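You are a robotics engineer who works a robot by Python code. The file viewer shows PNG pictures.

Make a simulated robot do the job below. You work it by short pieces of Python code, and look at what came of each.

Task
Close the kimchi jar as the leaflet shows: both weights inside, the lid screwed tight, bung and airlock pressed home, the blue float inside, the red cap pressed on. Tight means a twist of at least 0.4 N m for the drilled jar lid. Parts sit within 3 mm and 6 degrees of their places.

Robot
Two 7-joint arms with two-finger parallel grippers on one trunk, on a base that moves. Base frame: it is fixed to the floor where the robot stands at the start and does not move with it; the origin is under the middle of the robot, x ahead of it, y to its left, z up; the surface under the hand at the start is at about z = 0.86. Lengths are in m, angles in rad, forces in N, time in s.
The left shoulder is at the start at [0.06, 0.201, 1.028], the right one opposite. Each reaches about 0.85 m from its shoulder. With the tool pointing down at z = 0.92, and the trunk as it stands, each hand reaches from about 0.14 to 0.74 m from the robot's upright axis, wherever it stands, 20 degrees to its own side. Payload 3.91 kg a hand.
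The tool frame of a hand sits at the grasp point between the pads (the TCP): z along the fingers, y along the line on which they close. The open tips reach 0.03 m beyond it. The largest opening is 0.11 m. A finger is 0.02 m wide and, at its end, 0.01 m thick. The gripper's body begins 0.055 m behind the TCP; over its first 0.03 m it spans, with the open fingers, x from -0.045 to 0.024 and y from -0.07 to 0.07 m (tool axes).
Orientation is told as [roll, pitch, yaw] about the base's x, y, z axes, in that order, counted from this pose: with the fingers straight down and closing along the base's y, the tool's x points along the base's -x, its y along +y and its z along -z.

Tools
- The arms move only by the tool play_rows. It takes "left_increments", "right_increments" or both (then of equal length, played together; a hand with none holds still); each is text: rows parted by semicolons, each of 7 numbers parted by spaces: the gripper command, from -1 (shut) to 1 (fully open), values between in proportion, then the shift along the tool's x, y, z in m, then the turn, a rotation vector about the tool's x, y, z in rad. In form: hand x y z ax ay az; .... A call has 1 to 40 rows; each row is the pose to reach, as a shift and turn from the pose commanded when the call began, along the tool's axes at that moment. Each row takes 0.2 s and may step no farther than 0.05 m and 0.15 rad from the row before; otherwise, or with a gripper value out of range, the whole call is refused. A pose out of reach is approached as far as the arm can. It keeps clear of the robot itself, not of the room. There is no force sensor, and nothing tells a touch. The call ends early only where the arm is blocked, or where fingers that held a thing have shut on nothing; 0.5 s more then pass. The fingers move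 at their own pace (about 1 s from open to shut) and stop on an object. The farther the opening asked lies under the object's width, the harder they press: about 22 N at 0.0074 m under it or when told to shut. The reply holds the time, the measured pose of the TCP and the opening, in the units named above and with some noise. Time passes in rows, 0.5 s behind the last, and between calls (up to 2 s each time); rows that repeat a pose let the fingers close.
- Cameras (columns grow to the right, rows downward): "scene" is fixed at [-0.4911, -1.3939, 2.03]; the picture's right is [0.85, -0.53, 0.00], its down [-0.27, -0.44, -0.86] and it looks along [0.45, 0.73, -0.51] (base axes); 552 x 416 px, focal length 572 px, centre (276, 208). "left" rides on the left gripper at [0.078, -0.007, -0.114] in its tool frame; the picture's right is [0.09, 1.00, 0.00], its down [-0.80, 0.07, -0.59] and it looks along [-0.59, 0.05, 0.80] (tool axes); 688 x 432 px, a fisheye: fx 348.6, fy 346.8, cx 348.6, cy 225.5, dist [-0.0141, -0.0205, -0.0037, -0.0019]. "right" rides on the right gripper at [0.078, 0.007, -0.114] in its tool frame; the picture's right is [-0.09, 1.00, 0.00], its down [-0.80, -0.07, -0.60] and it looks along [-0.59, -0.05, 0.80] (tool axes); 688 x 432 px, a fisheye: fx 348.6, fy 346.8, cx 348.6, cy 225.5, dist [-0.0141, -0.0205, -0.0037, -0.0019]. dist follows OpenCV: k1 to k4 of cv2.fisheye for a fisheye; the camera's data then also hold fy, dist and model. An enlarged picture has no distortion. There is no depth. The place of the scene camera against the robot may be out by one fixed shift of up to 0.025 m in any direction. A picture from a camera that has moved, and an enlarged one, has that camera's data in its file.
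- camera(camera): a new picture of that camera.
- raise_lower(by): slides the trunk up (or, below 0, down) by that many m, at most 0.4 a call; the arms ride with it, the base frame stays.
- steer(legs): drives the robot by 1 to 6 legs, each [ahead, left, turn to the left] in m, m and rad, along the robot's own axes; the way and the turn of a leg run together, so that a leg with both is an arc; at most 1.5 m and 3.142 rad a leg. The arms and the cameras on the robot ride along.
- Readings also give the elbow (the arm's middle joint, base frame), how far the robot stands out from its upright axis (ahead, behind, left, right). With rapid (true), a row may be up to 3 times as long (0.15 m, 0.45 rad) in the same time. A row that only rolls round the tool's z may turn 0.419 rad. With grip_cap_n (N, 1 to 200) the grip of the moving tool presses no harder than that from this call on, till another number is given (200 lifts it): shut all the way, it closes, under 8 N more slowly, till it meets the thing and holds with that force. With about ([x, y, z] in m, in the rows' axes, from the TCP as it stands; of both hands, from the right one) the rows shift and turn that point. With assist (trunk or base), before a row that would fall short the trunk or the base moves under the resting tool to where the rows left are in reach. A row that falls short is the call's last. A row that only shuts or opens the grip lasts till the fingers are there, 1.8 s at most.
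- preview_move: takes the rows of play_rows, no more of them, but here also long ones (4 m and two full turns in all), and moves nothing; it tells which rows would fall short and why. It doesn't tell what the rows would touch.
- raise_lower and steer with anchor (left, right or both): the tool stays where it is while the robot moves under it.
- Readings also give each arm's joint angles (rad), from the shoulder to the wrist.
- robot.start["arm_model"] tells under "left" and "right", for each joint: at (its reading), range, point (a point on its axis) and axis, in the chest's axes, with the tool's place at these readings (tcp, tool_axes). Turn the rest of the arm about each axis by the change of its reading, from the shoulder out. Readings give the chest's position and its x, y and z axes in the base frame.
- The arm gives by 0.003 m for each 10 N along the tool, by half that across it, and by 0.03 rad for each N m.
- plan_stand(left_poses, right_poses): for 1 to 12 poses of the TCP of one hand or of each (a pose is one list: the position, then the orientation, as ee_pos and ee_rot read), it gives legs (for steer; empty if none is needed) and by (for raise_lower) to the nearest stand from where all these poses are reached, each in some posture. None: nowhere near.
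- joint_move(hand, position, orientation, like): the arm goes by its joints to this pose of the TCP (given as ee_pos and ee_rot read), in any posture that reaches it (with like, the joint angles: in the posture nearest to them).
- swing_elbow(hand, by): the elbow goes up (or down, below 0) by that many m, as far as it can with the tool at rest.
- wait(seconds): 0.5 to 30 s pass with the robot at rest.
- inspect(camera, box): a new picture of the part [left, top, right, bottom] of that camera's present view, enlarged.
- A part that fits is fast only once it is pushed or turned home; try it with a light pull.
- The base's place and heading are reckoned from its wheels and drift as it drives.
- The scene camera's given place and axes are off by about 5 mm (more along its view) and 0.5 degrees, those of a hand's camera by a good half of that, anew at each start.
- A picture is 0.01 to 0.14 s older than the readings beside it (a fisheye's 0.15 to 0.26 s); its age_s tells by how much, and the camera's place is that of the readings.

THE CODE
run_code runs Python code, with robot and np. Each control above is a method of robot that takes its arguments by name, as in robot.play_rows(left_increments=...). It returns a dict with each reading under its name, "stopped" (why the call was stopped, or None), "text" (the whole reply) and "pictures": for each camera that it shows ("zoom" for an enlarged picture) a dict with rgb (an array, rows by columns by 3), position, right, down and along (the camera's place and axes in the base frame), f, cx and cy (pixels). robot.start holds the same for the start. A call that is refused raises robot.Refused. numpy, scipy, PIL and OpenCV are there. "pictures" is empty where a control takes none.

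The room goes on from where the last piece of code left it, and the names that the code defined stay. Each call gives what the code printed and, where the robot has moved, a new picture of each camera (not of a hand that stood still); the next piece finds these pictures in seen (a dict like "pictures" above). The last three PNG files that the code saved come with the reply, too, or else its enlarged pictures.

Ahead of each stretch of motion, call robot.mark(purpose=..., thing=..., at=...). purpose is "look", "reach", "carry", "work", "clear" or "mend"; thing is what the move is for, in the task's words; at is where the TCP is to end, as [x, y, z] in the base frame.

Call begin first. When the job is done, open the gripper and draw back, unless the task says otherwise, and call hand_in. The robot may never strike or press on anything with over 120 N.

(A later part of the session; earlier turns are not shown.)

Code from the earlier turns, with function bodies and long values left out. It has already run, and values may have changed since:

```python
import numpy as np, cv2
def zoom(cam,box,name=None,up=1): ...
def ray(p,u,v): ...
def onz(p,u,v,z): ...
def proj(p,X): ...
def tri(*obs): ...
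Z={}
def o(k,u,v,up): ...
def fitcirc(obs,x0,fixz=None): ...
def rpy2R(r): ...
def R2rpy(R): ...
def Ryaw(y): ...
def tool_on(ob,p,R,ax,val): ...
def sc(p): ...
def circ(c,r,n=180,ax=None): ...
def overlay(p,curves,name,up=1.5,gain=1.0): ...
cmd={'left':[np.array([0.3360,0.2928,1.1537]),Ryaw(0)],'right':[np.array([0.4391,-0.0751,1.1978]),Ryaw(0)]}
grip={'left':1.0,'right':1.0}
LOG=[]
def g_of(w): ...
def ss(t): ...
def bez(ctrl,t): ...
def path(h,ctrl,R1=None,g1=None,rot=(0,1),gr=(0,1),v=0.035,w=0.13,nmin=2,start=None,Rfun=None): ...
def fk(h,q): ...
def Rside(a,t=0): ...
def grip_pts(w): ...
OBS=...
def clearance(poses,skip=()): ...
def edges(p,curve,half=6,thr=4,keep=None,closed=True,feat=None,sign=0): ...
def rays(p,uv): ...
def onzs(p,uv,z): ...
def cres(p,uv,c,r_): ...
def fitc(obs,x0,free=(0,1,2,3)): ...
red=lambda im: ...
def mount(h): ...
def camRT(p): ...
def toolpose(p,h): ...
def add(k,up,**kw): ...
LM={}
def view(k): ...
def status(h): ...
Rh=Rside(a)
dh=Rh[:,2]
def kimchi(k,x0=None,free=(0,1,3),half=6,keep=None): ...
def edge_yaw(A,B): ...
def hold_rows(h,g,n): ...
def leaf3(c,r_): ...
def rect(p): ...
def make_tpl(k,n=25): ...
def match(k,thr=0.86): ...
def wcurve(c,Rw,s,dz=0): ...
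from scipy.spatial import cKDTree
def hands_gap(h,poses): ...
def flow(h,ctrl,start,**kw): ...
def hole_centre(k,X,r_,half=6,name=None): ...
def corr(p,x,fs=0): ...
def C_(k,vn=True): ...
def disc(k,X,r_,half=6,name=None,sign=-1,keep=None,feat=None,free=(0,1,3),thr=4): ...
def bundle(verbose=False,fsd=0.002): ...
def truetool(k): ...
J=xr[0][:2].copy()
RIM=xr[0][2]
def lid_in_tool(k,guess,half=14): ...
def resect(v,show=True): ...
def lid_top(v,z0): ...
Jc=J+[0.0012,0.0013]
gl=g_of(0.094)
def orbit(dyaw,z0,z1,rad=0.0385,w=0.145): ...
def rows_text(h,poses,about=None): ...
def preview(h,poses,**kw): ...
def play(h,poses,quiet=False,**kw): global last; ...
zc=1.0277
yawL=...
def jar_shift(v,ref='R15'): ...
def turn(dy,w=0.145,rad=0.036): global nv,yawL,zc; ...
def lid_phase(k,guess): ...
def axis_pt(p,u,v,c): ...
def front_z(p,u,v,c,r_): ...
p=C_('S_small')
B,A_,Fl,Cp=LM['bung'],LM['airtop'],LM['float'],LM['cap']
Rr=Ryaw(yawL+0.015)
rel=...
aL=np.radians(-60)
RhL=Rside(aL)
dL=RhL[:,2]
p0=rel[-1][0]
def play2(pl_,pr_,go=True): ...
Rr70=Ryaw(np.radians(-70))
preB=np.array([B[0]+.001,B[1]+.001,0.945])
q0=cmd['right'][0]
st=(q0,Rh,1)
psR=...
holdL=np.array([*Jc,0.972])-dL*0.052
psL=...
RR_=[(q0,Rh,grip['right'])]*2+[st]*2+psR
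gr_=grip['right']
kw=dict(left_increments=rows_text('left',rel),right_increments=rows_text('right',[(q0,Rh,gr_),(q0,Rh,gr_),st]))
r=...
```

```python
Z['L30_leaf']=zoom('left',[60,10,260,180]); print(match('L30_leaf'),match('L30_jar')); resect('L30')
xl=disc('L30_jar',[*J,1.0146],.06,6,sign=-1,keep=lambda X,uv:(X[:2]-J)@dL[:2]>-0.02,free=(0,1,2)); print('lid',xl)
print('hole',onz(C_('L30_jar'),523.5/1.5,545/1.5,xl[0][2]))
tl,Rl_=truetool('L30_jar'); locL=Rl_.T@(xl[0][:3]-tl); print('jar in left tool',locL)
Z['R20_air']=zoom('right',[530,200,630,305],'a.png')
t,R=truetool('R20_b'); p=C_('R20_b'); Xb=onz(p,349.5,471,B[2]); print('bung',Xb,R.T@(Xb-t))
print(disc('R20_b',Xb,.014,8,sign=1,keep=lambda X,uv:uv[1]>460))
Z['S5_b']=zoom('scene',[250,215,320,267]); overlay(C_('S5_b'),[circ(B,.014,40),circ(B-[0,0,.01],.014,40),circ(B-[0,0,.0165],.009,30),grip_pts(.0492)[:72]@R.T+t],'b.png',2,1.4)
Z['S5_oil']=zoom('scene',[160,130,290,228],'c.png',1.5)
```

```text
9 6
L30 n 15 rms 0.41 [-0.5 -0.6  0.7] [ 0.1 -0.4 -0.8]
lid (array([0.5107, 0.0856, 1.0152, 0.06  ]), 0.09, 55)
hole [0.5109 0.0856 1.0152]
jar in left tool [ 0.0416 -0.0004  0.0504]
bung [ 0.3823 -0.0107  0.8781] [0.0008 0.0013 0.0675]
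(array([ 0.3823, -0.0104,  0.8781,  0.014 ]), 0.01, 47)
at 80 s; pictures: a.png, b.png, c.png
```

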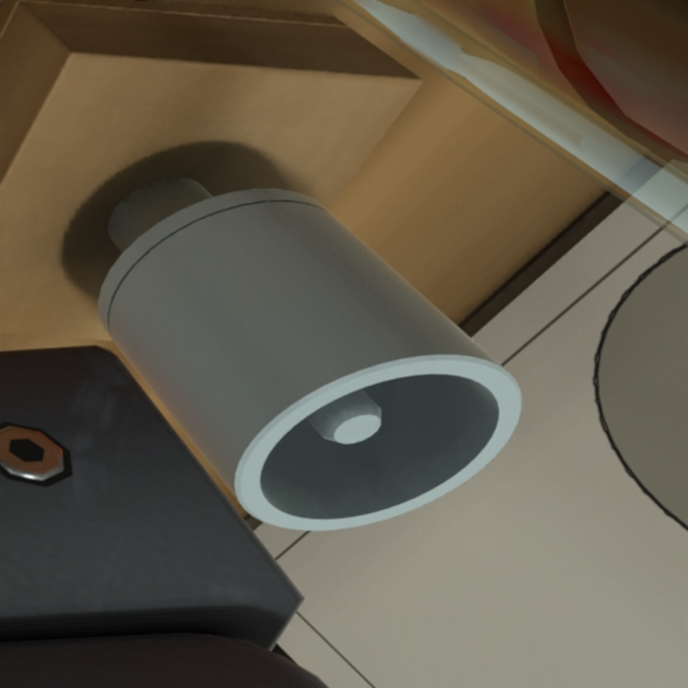

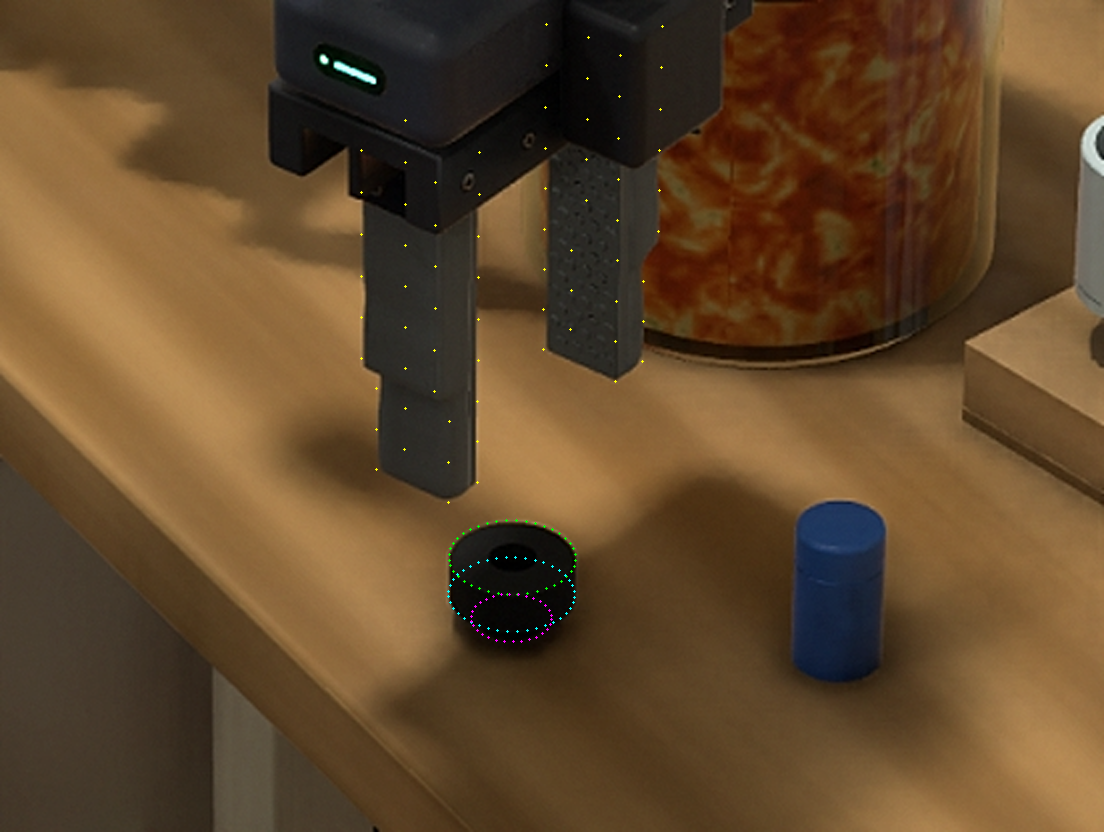

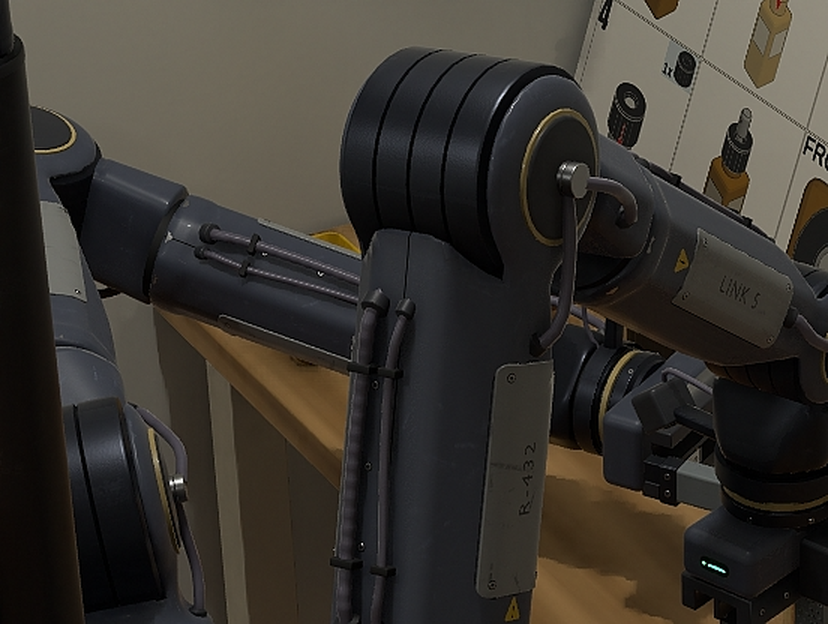

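```python
tgt=cmd['left'][0]+RhL@np.array([0,locL[1],locL[2]-0.0445]); g=g_of(0.096)
robot.mark(purpose='reach',thing='kimchi jar',at=tgt.tolist())
r=play('left',[(tgt,RhL,1),(tgt,RhL,g),(tgt,RhL,g)])
tgt=cmd['right'][0]+Rr70@np.array([0.0008,0.0012,0]); tgt[2]=0.8993
robot.mark(purpose='reach',thing='bung',at=tgt.tolist())
ps=path('right',[tgt],g1=g_of(0.04),v=0.018); ps+=[(tgt,Rr70,-1)]*2
r=play('right',ps); tg,Rgr=status('right')
Z['R21_b']=zoom('right',[290,110,410,230],'a.png',1)
Z['S6_b']=zoom('scene',[250,215,320,267]); overlay(C_('S6_b'),[],'b.png',2,1.6)
```

```text
left t 80.9 cmd [0.4903 0.1264 0.972 ] err mm [-2.2  0.7  1.1] rot err [ 0.001  0.003 -0.003] w 0.105 q [-1.943, -1.173, -1.943, 2.025, -2.429, -0.356, -2.363]
right t 83.2 cmd [ 0.3833 -0.0107  0.8993] err mm [-1.   0.1  0.5] rot err [-0.003  0.001 -0.   ] w 0.0269 q [-1.047, 0.766, -0.635, 1.89, 0.171, 0.785, 1.607]
right tool by camera [ 0.3821 -0.0105  0.9001] minus cmd mm [-1.2  0.3  0.8] rot [-0.003   0.0016  0.0005]
at 83 s; pictures: scene, right, left, a.png, b.png
```

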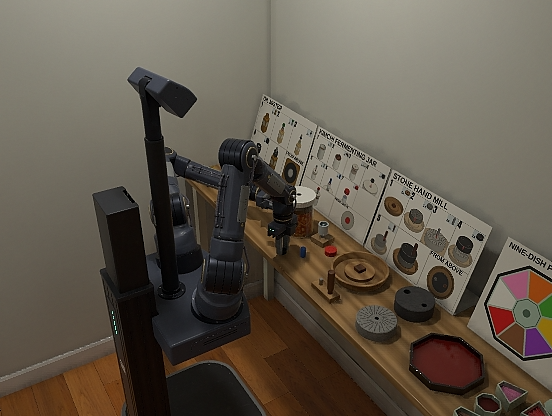

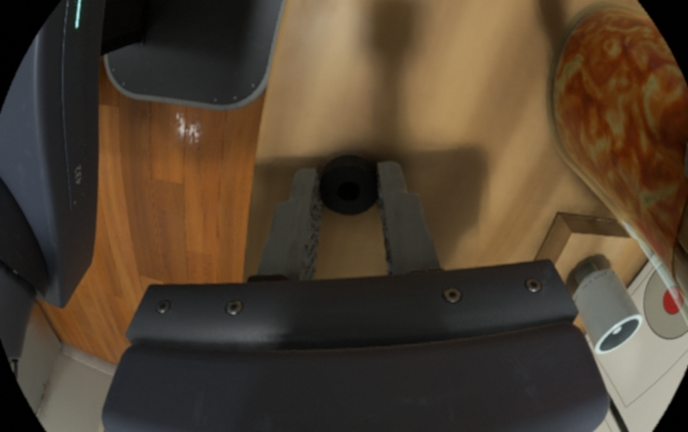

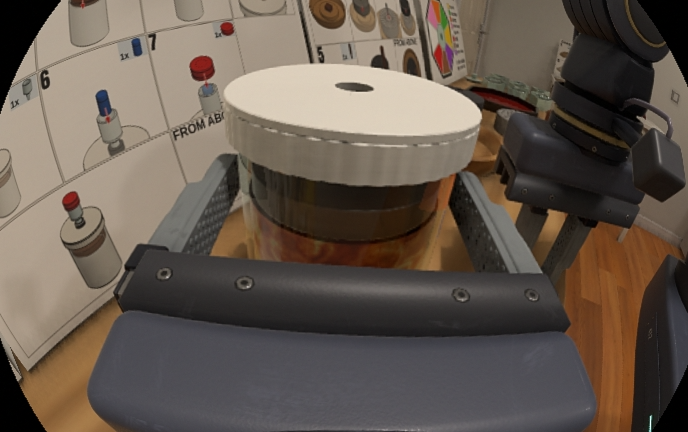

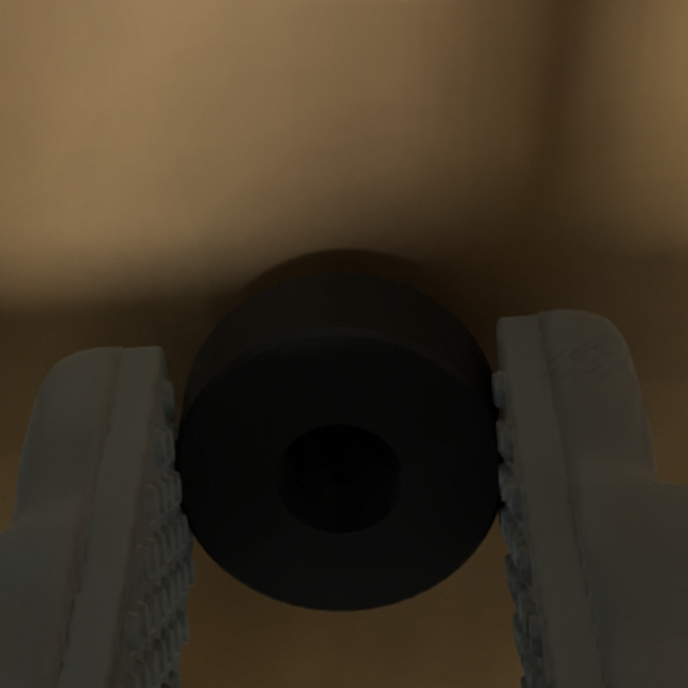

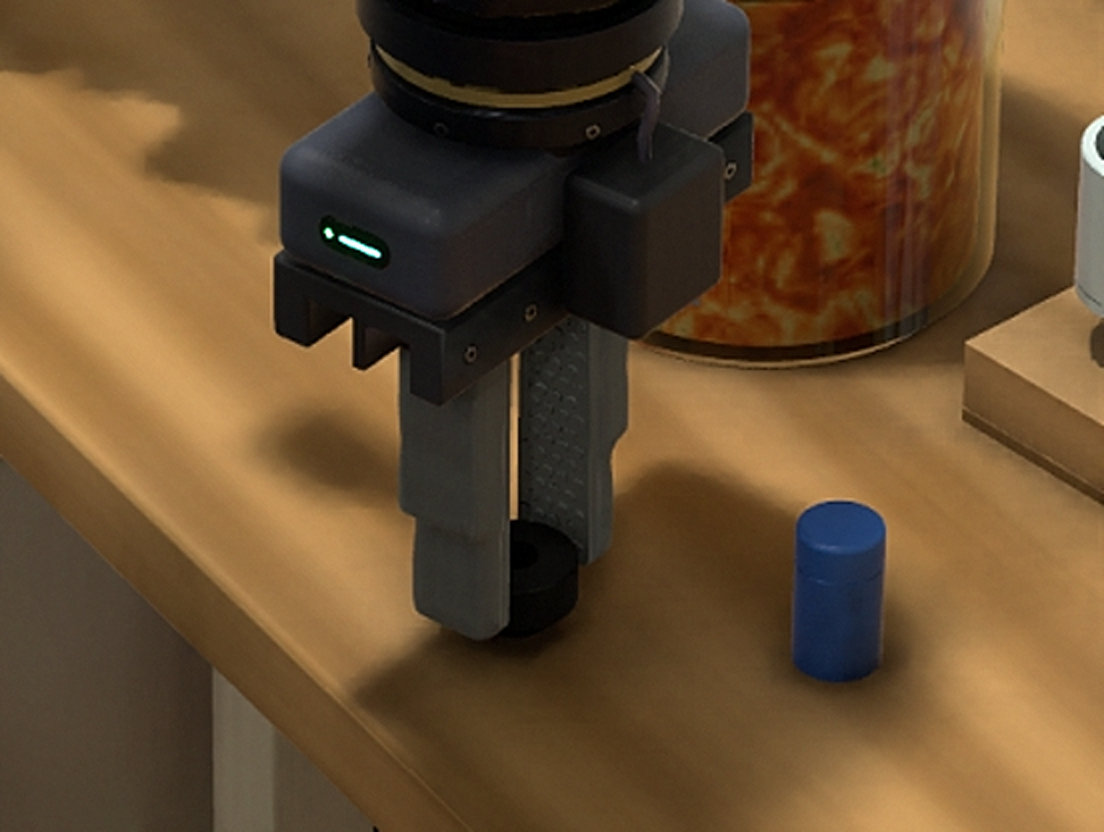

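```python
J=np.array([0.5108,0.0856]); LT=1.0152; OBS['jar']=(*J,.0555,RIM); OBS['lid']=(*J,.061,LT); OBS.pop('bung')
offR=np.array([0.0016,0.0015,0])
hov=np.array([*J,1.058])+offR; p0=cmd['right'][0]
ps=path('right',[p0+[0,0,0.12],p0+[0,0,0.2],p0+[0.01,0.01,0.21],hov+[0,0,0.05],hov+[0,0,0.025],hov],v=0.035)
for q in ps: print(np.round(q[0],3),clearance([q])['lid'],end='; ')
c=clearance(ps[:-3]); gp=hands_gap('right',ps); print(c,gp); r=preview('right',ps)
def look(nl,nr,zc_=1.025,show=True):
    L,Rv='L%d'%nl,'R%d'%nr
    Z[L+'_jar']=zoom('left',[195,0,505,200]); Z[L+'_leaf']=zoom('left',[60,10,260,180]); match(L+'_leaf'); match(L+'_jar'); resect(L)
    Z[Rv+'_lid']=zoom('right',[215,40,485,290])
if 'every row' in r['text'] and c['lid']>0.018 and gp>0.015:
    robot.mark(purpose='carry',thing='bung',at=[hov[0],hov[1],1.047])
    r=play('right',ps); status('right'); print(r['left_gripper_width'])
    look(31,22); Z['L31_z']=zoom('left',[300,10,400,110]); overlay(Z['L31_z'],[],'a.png',1.5,1.5); overlay(Z['R22_lid'],[],'b.png',1.5,1.3)
```

```text
[ 0.383 -0.011  0.911] 0.0249; [ 0.383 -0.011  0.934] 0.0248; [ 0.384 -0.01   0.969] 0.026; [ 0.385 -0.009  1.004] 0.0493; [ 0.39  -0.005  1.039] 0.0774; [0.402 0.004 1.07 ] 0.0671; [0.425 0.021 1.089] 0.0557; [0.452 0.042 1.096] 0.0507; [0.48  0.063 1.094] 0.0484; [0.502 0.08  1.083] 0.0383; [0.512 0.087 1.068] 0.0227; [0.512 0.087 1.058] 0.0128; {'jar': 0.0303, 'float': 0.0508, 'cap': 0.1136, 'air': 0.0713, 'handle': 0.2034, 'lid': 0.0248, 'oil': 0.289, 'table': 0.021, 'leaf': 0.1611} 0.039
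12 rows: every row is in reach
right t 86.1 cmd [0.5124 0.0871 1.058 ] err mm [-0.6  0.   0.3] rot err [-0.003  0.001 -0.   ] w 0.0269 q [-0.915, 0.986, -0.616, 0.913, 0.195, 1.522, 1.691]
right tool by camera [0.5119 0.0875 1.0592] minus cmd mm [-0.5  0.4  1.2] rot [-0.0005  0.0005 -0.0006]
0.1047
L31 n 17 rms 0.33 [ 0.2 -1.   0.2] [-0.  -0.1 -0.4]
at 86 s; pictures: scene, right, left, a.png, b.png
```

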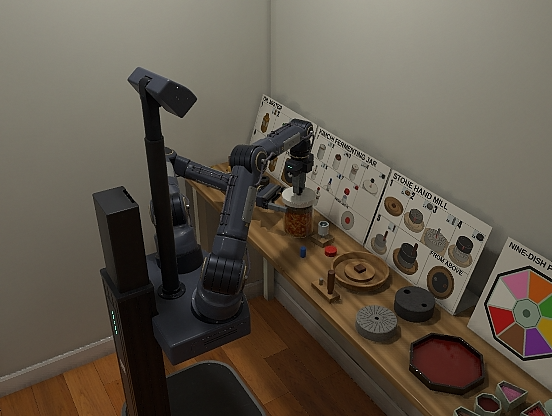

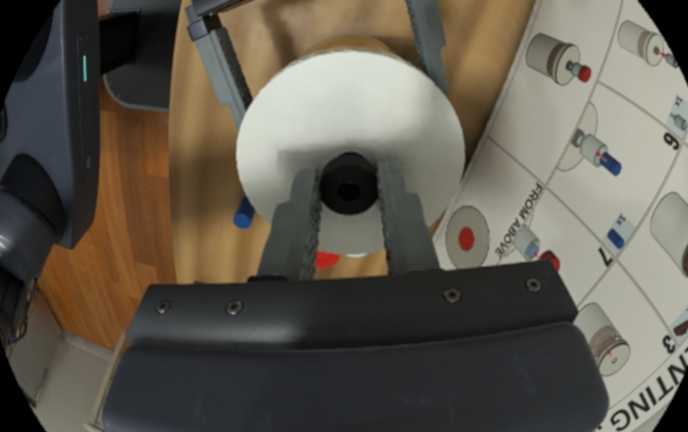

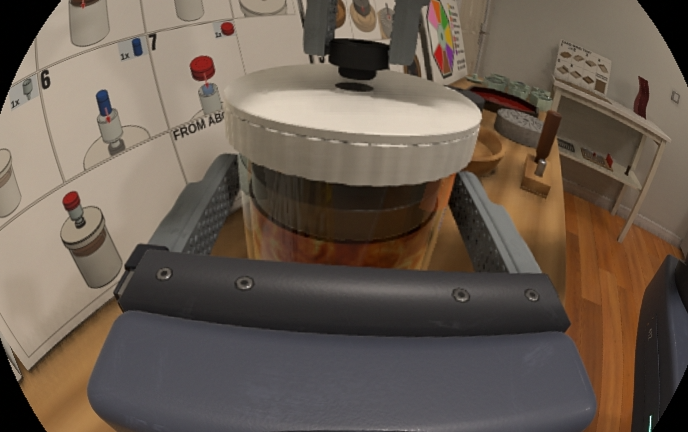

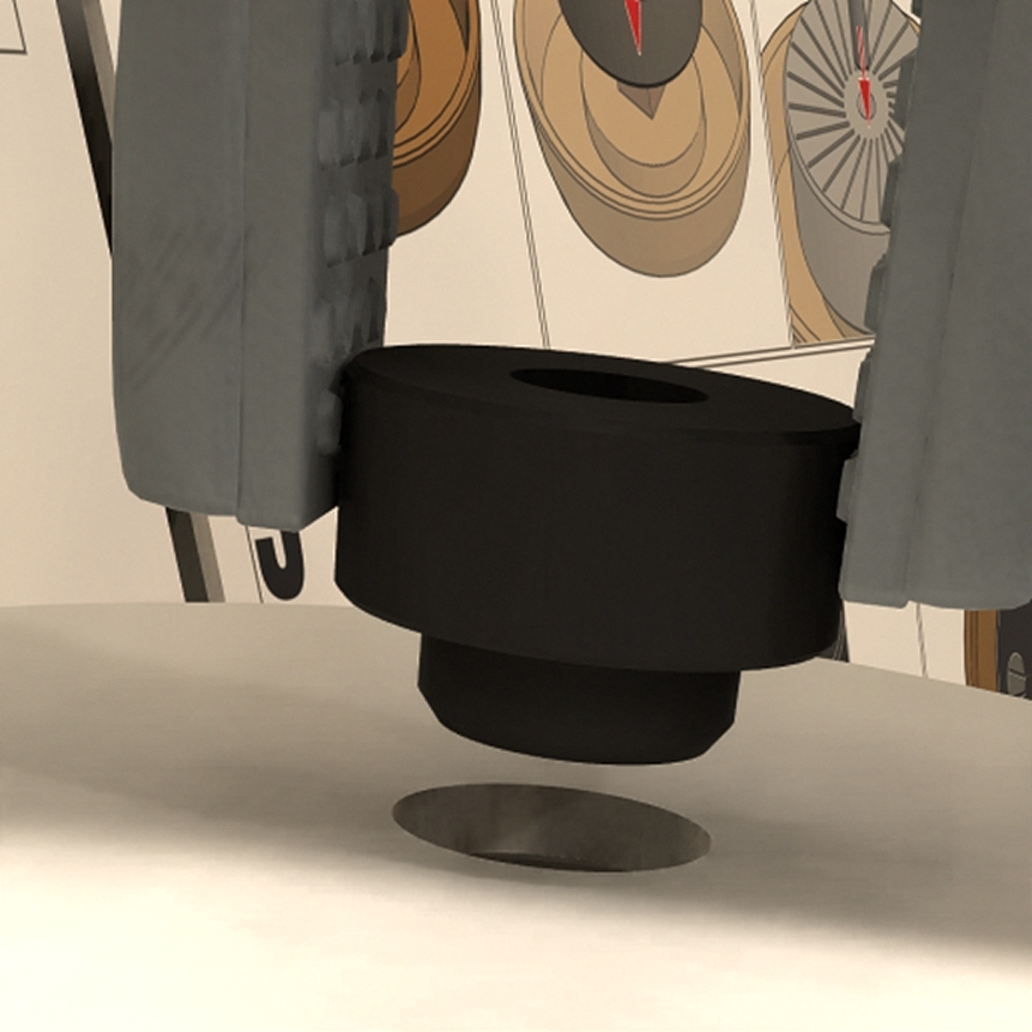

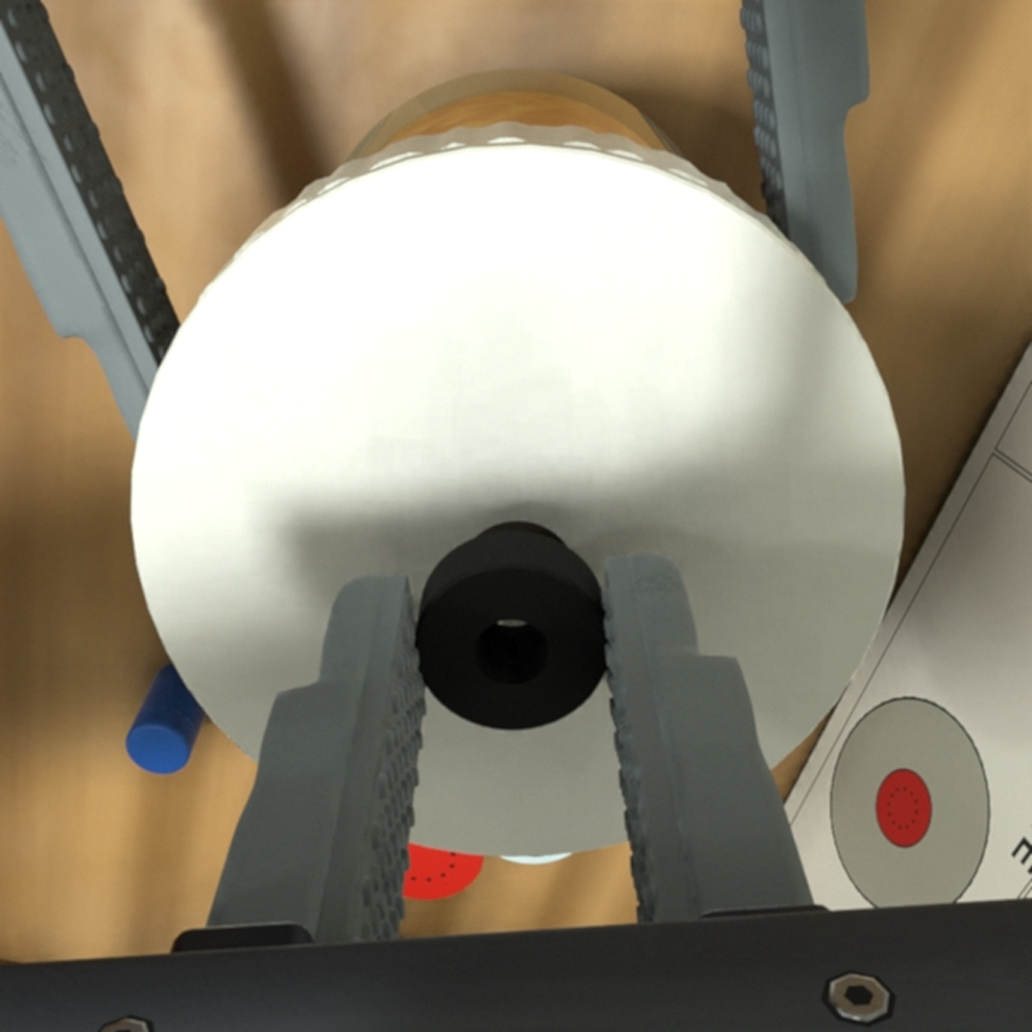

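```python
def resR(nr):
    v='R%d'%nr; Z[v+'_leaf']=zoom('right',[440,110,640,280]); match(v+'_leaf'); resect(v)
resR(22)
pl,pr=C_('L31_z'),C_('R22_lid')
xl=disc('R22_lid',[*J,LT],.06,6,sign=-1,keep=lambda X,uv:330<uv[1]*1.5<660); print(xl)
Xh,e=tri((pl,551.5/1.5,826/1.5),(pr,*proj(pr,xl[0][:3])[0])); print('hole',Xh,e)
Xb,e=tri((pl,610/1.5,385.5/1.5),(pr,512/1.5,652/1.5)); print('bung',Xb,e)
xb=disc('R22_lid',Xb,.014,4,sign=1,keep=lambda X,uv:uv[1]*1.5>680,free=(0,1)); print(xb)
print([axis_pt(pl,u/1.5,v/1.5,Xh) for u,v in[(418,680),(735,718),(335,580),(836,635),(392,812),(711,842)]],front_z(pl,575/1.5,759/1.5,Xb,.0075),front_z(pl,585/1.5,661/1.5,Xb,.014))
print('offset',Xh-Xb, 'tool',truetool('R22_lid')[0])
```

```text
R22 n 7 rms 0.89 [-1.2 -2.4  0.8] [-1.2  0.2 -0.3]
(array([0.5116, 0.0854, 1.0152, 0.0606]), 0.24, 27)
hole [0.5116 0.0851 1.0148] [0.0001, 0.0001]
bung [0.5111 0.0839 1.0371] [0.0, 0.0]
(array([0.5111, 0.0841, 1.0371, 0.014 ]), 0.01, 35)
[(-0.0082, 1.0219), (0.0099, 1.0217), (-0.0131, 1.0267), (0.0149, 1.0266), (-0.0092, 1.0148), (0.0095, 1.015)] 1.02 1.0262
offset [ 0.0005  0.0012 -0.0223] tool [0.5107 0.085  1.0602]
at 86 s; pictures: 208_zoom.png
```

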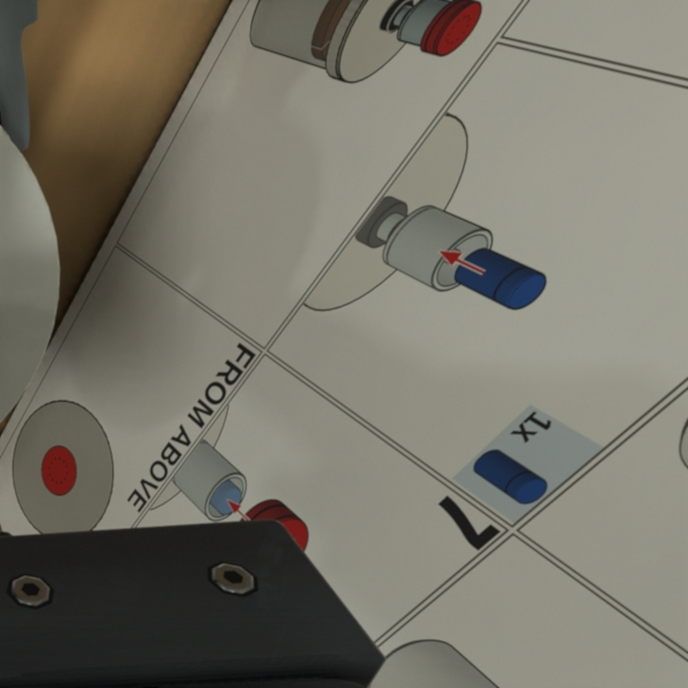

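```python
J=Xh[:2].copy(); LT=1.0149
c0=cmd['right'][0]+[0.0005,0.0011,0]; offR=np.array([*(c0[:2]-J),0]); tgt=c0-[0,0,0.0165]
robot.mark(purpose='work',thing='bung',at=tgt.tolist())
ps=[(c0-[0,0,.001],Rr70,-1)]; ps+=path('right',[tgt],v=0.004,start=ps[-1])
r=play('right',ps); status('right')
Z['L32_z']=zoom('left',[300,10,400,110]); look(32,23); overlay(C_('L32_z'),[circ([*J,LT],.014,60),circ([*J,LT+.0106],.014,60)],'a.png',1.5,1.5)
```

```text
right t 87.7 cmd [0.5129 0.0882 1.0415] err mm [-0.8 -1.1  6.3] rot err [-0.004 -0.001 -0.   ] w 0.0269 q [-0.915, 0.991, -0.614, 0.941, 0.195, 1.487, 1.689]
right tool by camera [0.5108 0.0861 1.0476] minus cmd mm [-2.1 -2.1  6.1] rot [-0.0045 -0.0029 -0.0007]
L32 n 17 rms 0.35 [ 0.2 -1.1  0.2] [ 0.1 -0.2 -0.5]
at 88 s; pictures: scene, right, a.png
```

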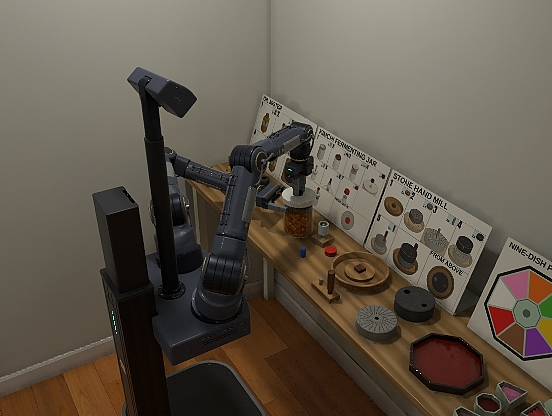

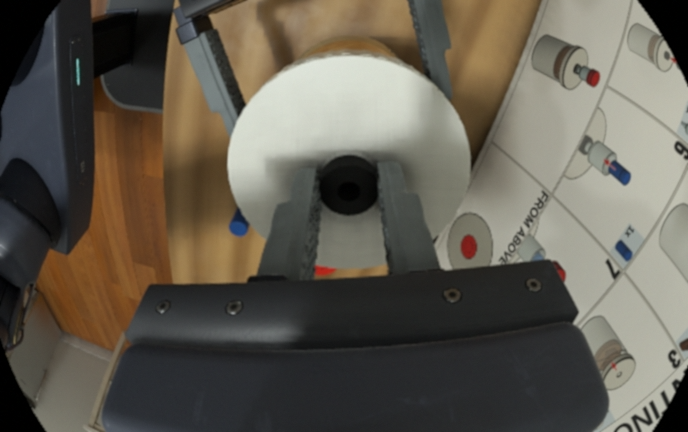

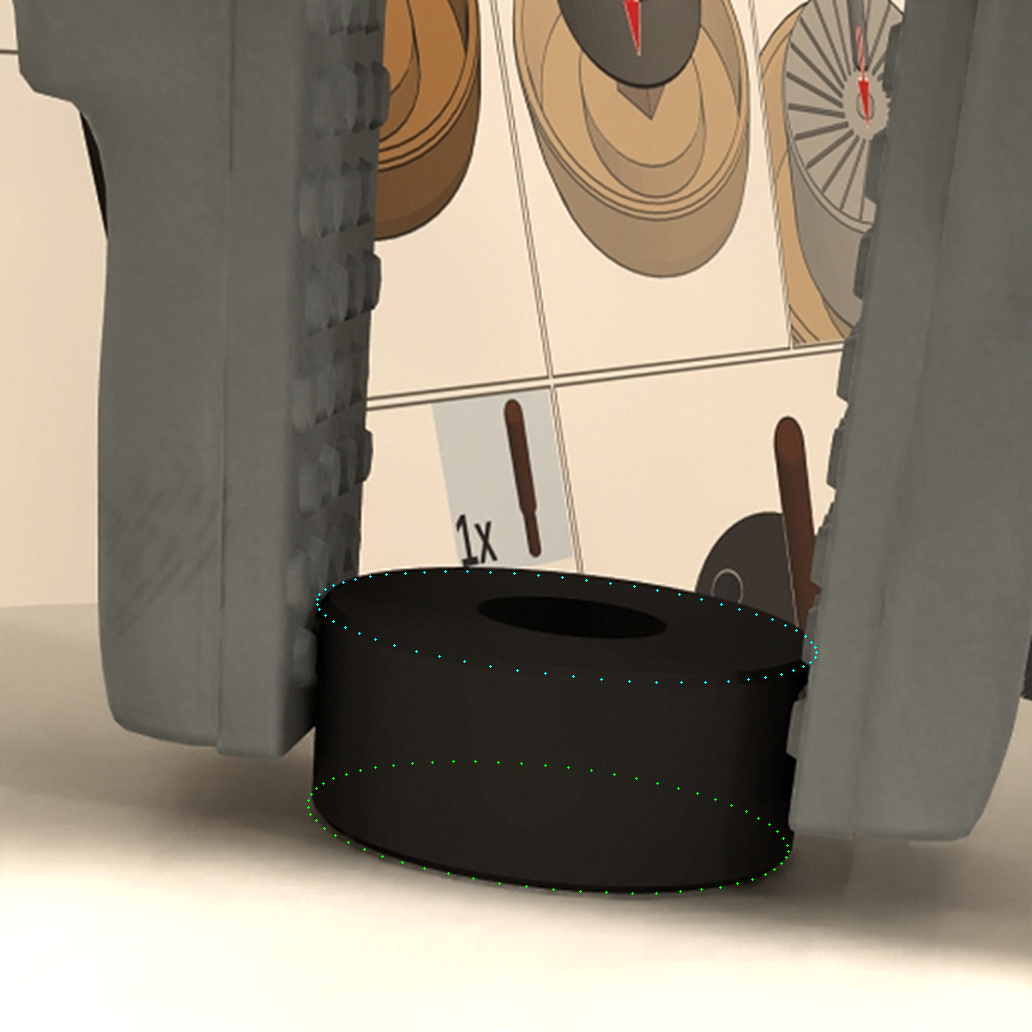

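```python
def at_z(z): return np.array([*cmd['right'][0][:2],z])
robot.mark(purpose='work',thing='bung',at=at_z(1.0505).tolist())
r=play('right',[(at_z(1.0462),Rr70,-1)])
r=play('right',[(at_z(1.0465),Rr70,-1),(at_z(1.047),Rr70,-1),(at_z(1.0475),Rr70,-1),(at_z(1.049),Rr70,-1),(at_z(1.0505),Rr70,-1)],grip_cap_n=1.5)
Z['L32_z2']=zoom('left',[300,10,400,110]); overlay(C_('L32_z2'),[circ([*J,LT],.014,60),circ([*J,LT+.0106],.014,60)],'a.png',1.5,1.5)
```

```text
right t 88.2 cmd [0.5129 0.0882 1.0462] err mm [-0.7 -1.   1.6] rot err [-0.006  0.001 -0.   ] w 0.0269 q [-0.915, 0.993, -0.614, 0.937, 0.195, 1.492, 1.691]
right t 89.7 cmd [0.5129 0.0882 1.0505] err mm [-2.4 -0.9  0.1] rot err [-0.001 -0.001 -0.003] w 0.028 q [-0.916, 0.99, -0.613, 0.937, 0.195, 1.494, 1.691]
at 90 s; pictures: scene, a.png
```

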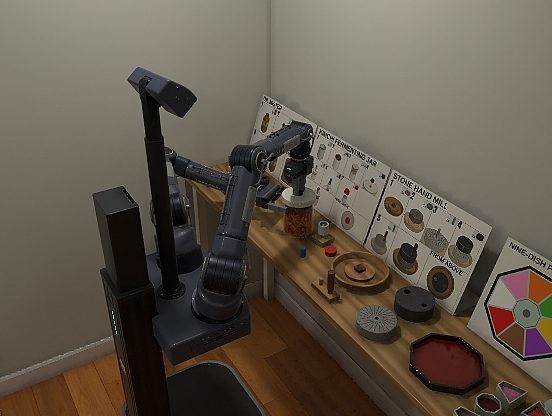

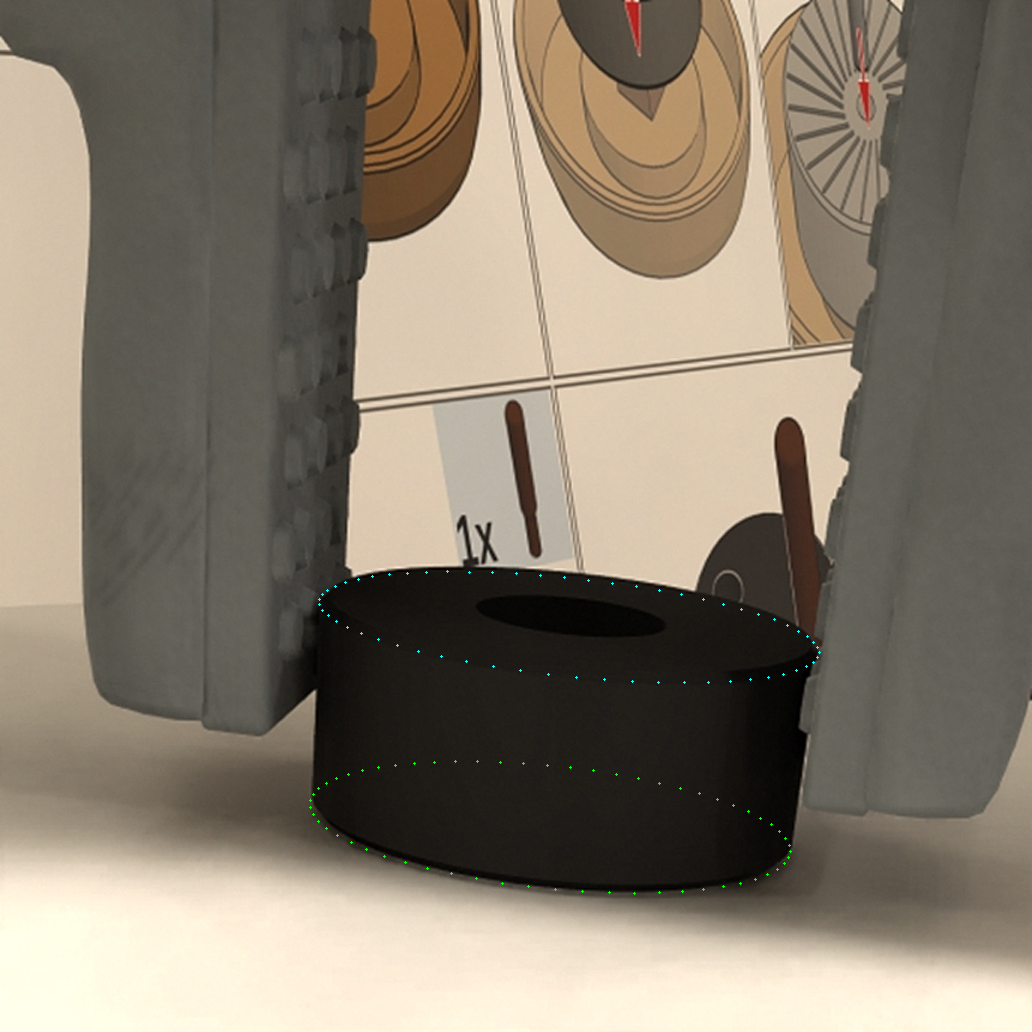

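```python
OBS['bung']=(*J,.014,LT+.011)
A_=np.array([0.5457,-0.0244,0.9373]); pre=np.array([A_[0]+0.0015,A_[1]+0.0025,0.985]); p0=cmd['right'][0]
g=g_of(0.04)
robot.mark(purpose='clear',thing='bung',at=(p0+[0,0,.02]).tolist())
r=play('right',[(p0,Rr70,g)])
ps=path('right',[p0+[0,0,0.04],p0+[0.005,-0.02,0.04],pre+[0.002,-0.006,0.11],pre+[0,0,0.06],pre],g1=g_of(0.058),gr=(0,.5),v=0.03)
for q in ps: c=clearance([q]); print(np.round(q[0],3),c['lid'],c['bung'],end='; ')
print(clearance([(pre-[0,0,.041],Rr70,g_of(.058))])); 
if r['right_gripper_width']>0.034 and 'every row' in preview('right',ps)['text']:
    robot.mark(purpose='reach',thing='airlock',at=[pre[0],pre[1],0.944])
    r=play('right',ps,grip_cap_n=200); t,R=status('right')
    Z['R24_a']=zoom('right',[280,85,420,225],'a.png'); resR(24)
    t,R=truetool('R24_a'); x=disc('R24_a',A_,.018,14,sign=-1,keep=lambda X,uv:(X-A_)@Rr70[:,0]<0.002); print(x,R.T@(x[0][:3]-t))
```

```text
right t 90.4 cmd [0.5129 0.0882 1.0505] err mm [-0.1 -0.7  2.1] rot err [-0.001  0.001 -0.003] w 0.0398 q [-0.915, 0.991, -0.613, 0.929, 0.195, 1.501, 1.693]
[0.513 0.088 1.059] 0.0141 0.0072; [0.515 0.08  1.075] 0.0297 0.0205; [0.522 0.057 1.084] 0.0385 0.0335; [0.53  0.032 1.082] 0.0368 0.0478; [0.538 0.008 1.073] 0.0319 0.0645; [ 0.543 -0.01   1.055] 0.0356 0.0804; [ 0.546 -0.02   1.03 ] 0.0435 0.0896; [ 0.547 -0.022  1.008] 0.0457 0.0766; [ 0.547 -0.022  0.993] 0.0433 0.0616; [ 0.547 -0.022  0.985] 0.038 0.0541; {'jar': 0.0277, 'float': 0.0716, 'cap': 0.0493, 'air': 0.0112, 'handle': 0.2184, 'lid': 0.0228, 'oil': 0.3372, 'bung': 0.0159, 'table': 0.054, 'leaf': 0.0564}
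10 rows: every row is in reach
right t 92.8 cmd [ 0.5472 -0.0219  0.985 ] err mm [-1.2 -1.2  1.2] rot err [-0.003  0.003  0.001] w 0.0568 q [-0.766, 0.927, -0.653, 1.173, 0.18, 1.276, 1.466]
right tool by camera [ 0.547  -0.0227  0.9846] minus cmd mm [-0.2 -0.8 -0.4] rot [-0.0043  0.0024 -0.001 ]
R24 n 5 rms 0.62 [-0.2 -0.4  1.5] [-0.1 -0.2 -0.1]
(array([ 0.5467, -0.0241,  0.9373,  0.0179]), 0.01, 48) [-0.0008 -0.0001  0.0488]
at 93 s; pictures: scene, right, left, a.png
```

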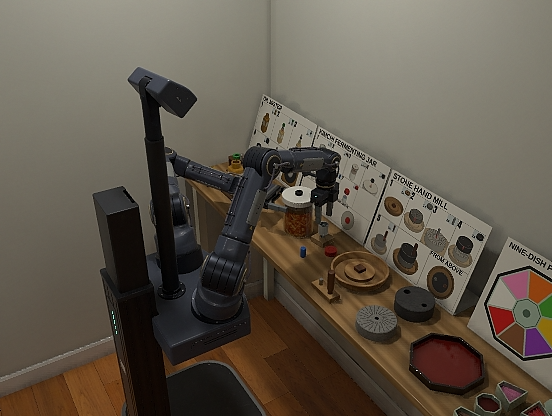

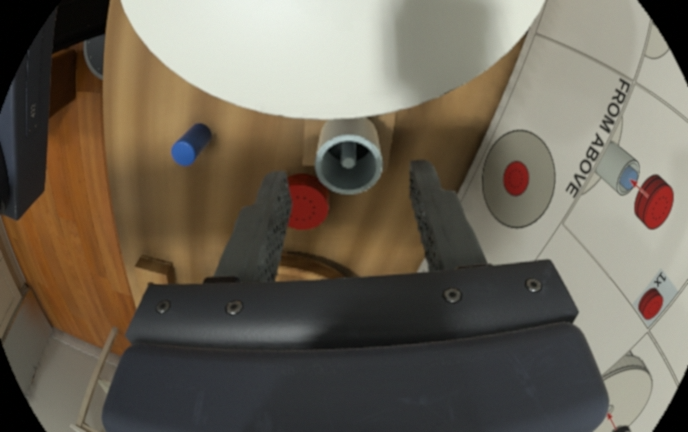

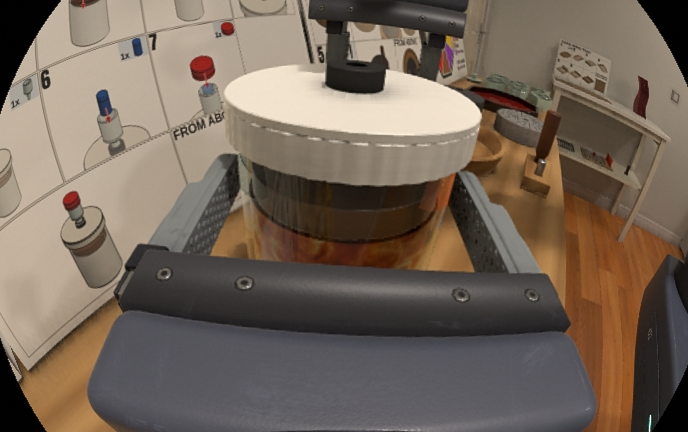

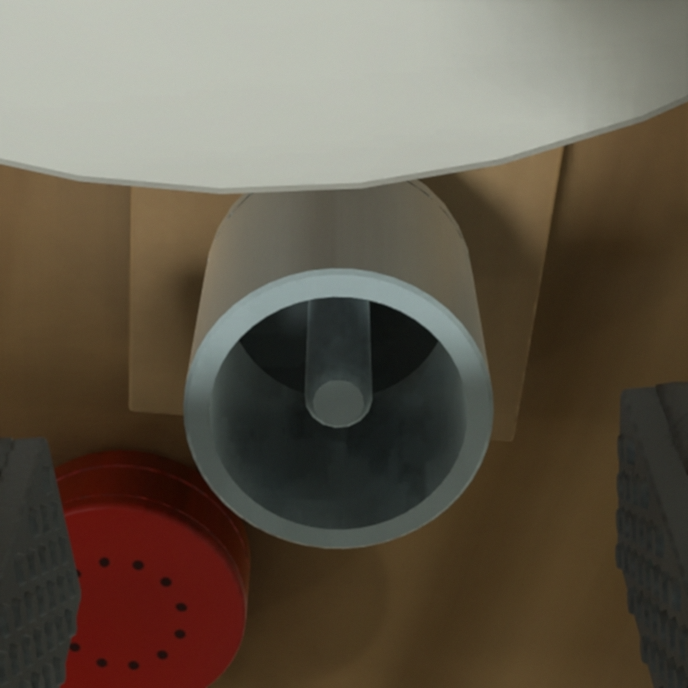

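```python
tgt=cmd['right'][0]+Rr70@np.array([-0.0006,0,0]); tgt[2]=0.9437
robot.mark(purpose='reach',thing='airlock',at=tgt.tolist())
ps=path('right',[tgt],g1=g_of(0.048),v=0.018); ps+=[(tgt,Rr70,-1)]*2
r=play('right',ps); tg,Rgr=status('right'); OBS.pop('air'); OBS['stand']=(A_[0],A_[1],.042,.884)
if 0.032<r['right_gripper_width']<0.038:
    hov=np.array([*J,1.113])+offR; p0=tgt
    ps=path('right',[p0+[0,0,0.08],p0+[0,0,0.15],p0+[0,0,0.2],p0+[0,0,0.22],hov+[0,0,0.04],hov+[0,0,0.02],hov],v=0.03)
    for q in ps: print(np.round(q[0],3),round(np.linalg.norm(q[0][:2]-J),3),round(q[0][2]-.083-LT,3),end='; ')
    if 'every row' in preview('right',ps)['text']:
        robot.mark(purpose='carry',thing='airlock',at=[hov[0],hov[1],1.086])
        r=play('right',ps); status('right')
        look(33,25); resR(25); Z['L33_z']=zoom('left',[270,0,440,40]); overlay(Z['L33_z'],[],'a.png',1.5,1.5); overlay(Z['R25_lid'],[],'b.png',1.5,1.1)
        Z['S7_j']=zoom('scene',[265,160,335,212],'c.png',2)
```

```text
right t 95.0 cmd [ 0.5474 -0.0225  0.9437] err mm [-1.3 -0.7  0.7] rot err [-0.001  0.004  0.001] w 0.0345 q [-0.742, 0.97, -0.635, 1.23, 0.194, 1.173, 1.452]
right tool by camera [ 0.5469 -0.0238  0.9434] minus cmd mm [-0.5 -1.4 -0.3] rot [-0.0031  0.0048 -0.0019]
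[ 0.547 -0.022  0.953] 0.113 -0.145; [ 0.547 -0.022  0.972] 0.113 -0.126; [ 0.547 -0.022  1.001] 0.113 -0.097; [ 0.547 -0.022  1.029] 0.113 -0.069; [ 0.547 -0.021  1.057] 0.112 -0.04; [ 0.546 -0.019  1.086] 0.11 -0.012; [ 0.544 -0.012  1.113] 0.102 0.015; [0.539 0.005 1.135] 0.085 0.037; [0.531 0.03  1.144] 0.058 0.047; [0.523 0.057 1.143] 0.03 0.045; [0.516 0.079 1.134] 0.008 0.036; [0.513 0.088 1.121] 0.003 0.023; [0.513 0.088 1.113] 0.003 0.015; 13 rows: every row is in reach
right t 98.1 cmd [0.5129 0.0882 1.113 ] err mm [-1.8 -0.2 -0.4] rot err [-0.001  0.004  0.001] w 0.0345 q [-0.89, 0.988, -0.606, 0.717, 0.188, 1.705, 1.714]
right tool by camera [0.5107 0.0885 1.1128] minus cmd mm [-2.2  0.3 -0.2] rot [-0.0029  0.0046  0.0002]
L33 n 15 rms 0.34 [ 0.2 -1.   0.2] [-0.  -0.1 -0.4]
R25 n 10 rms 0.59 [ 1.3 -1.3  1. ] [-0.5 -0.6 -0. ]
at 98 s; pictures: scene, right, left, a.png, b.png, c.png
```

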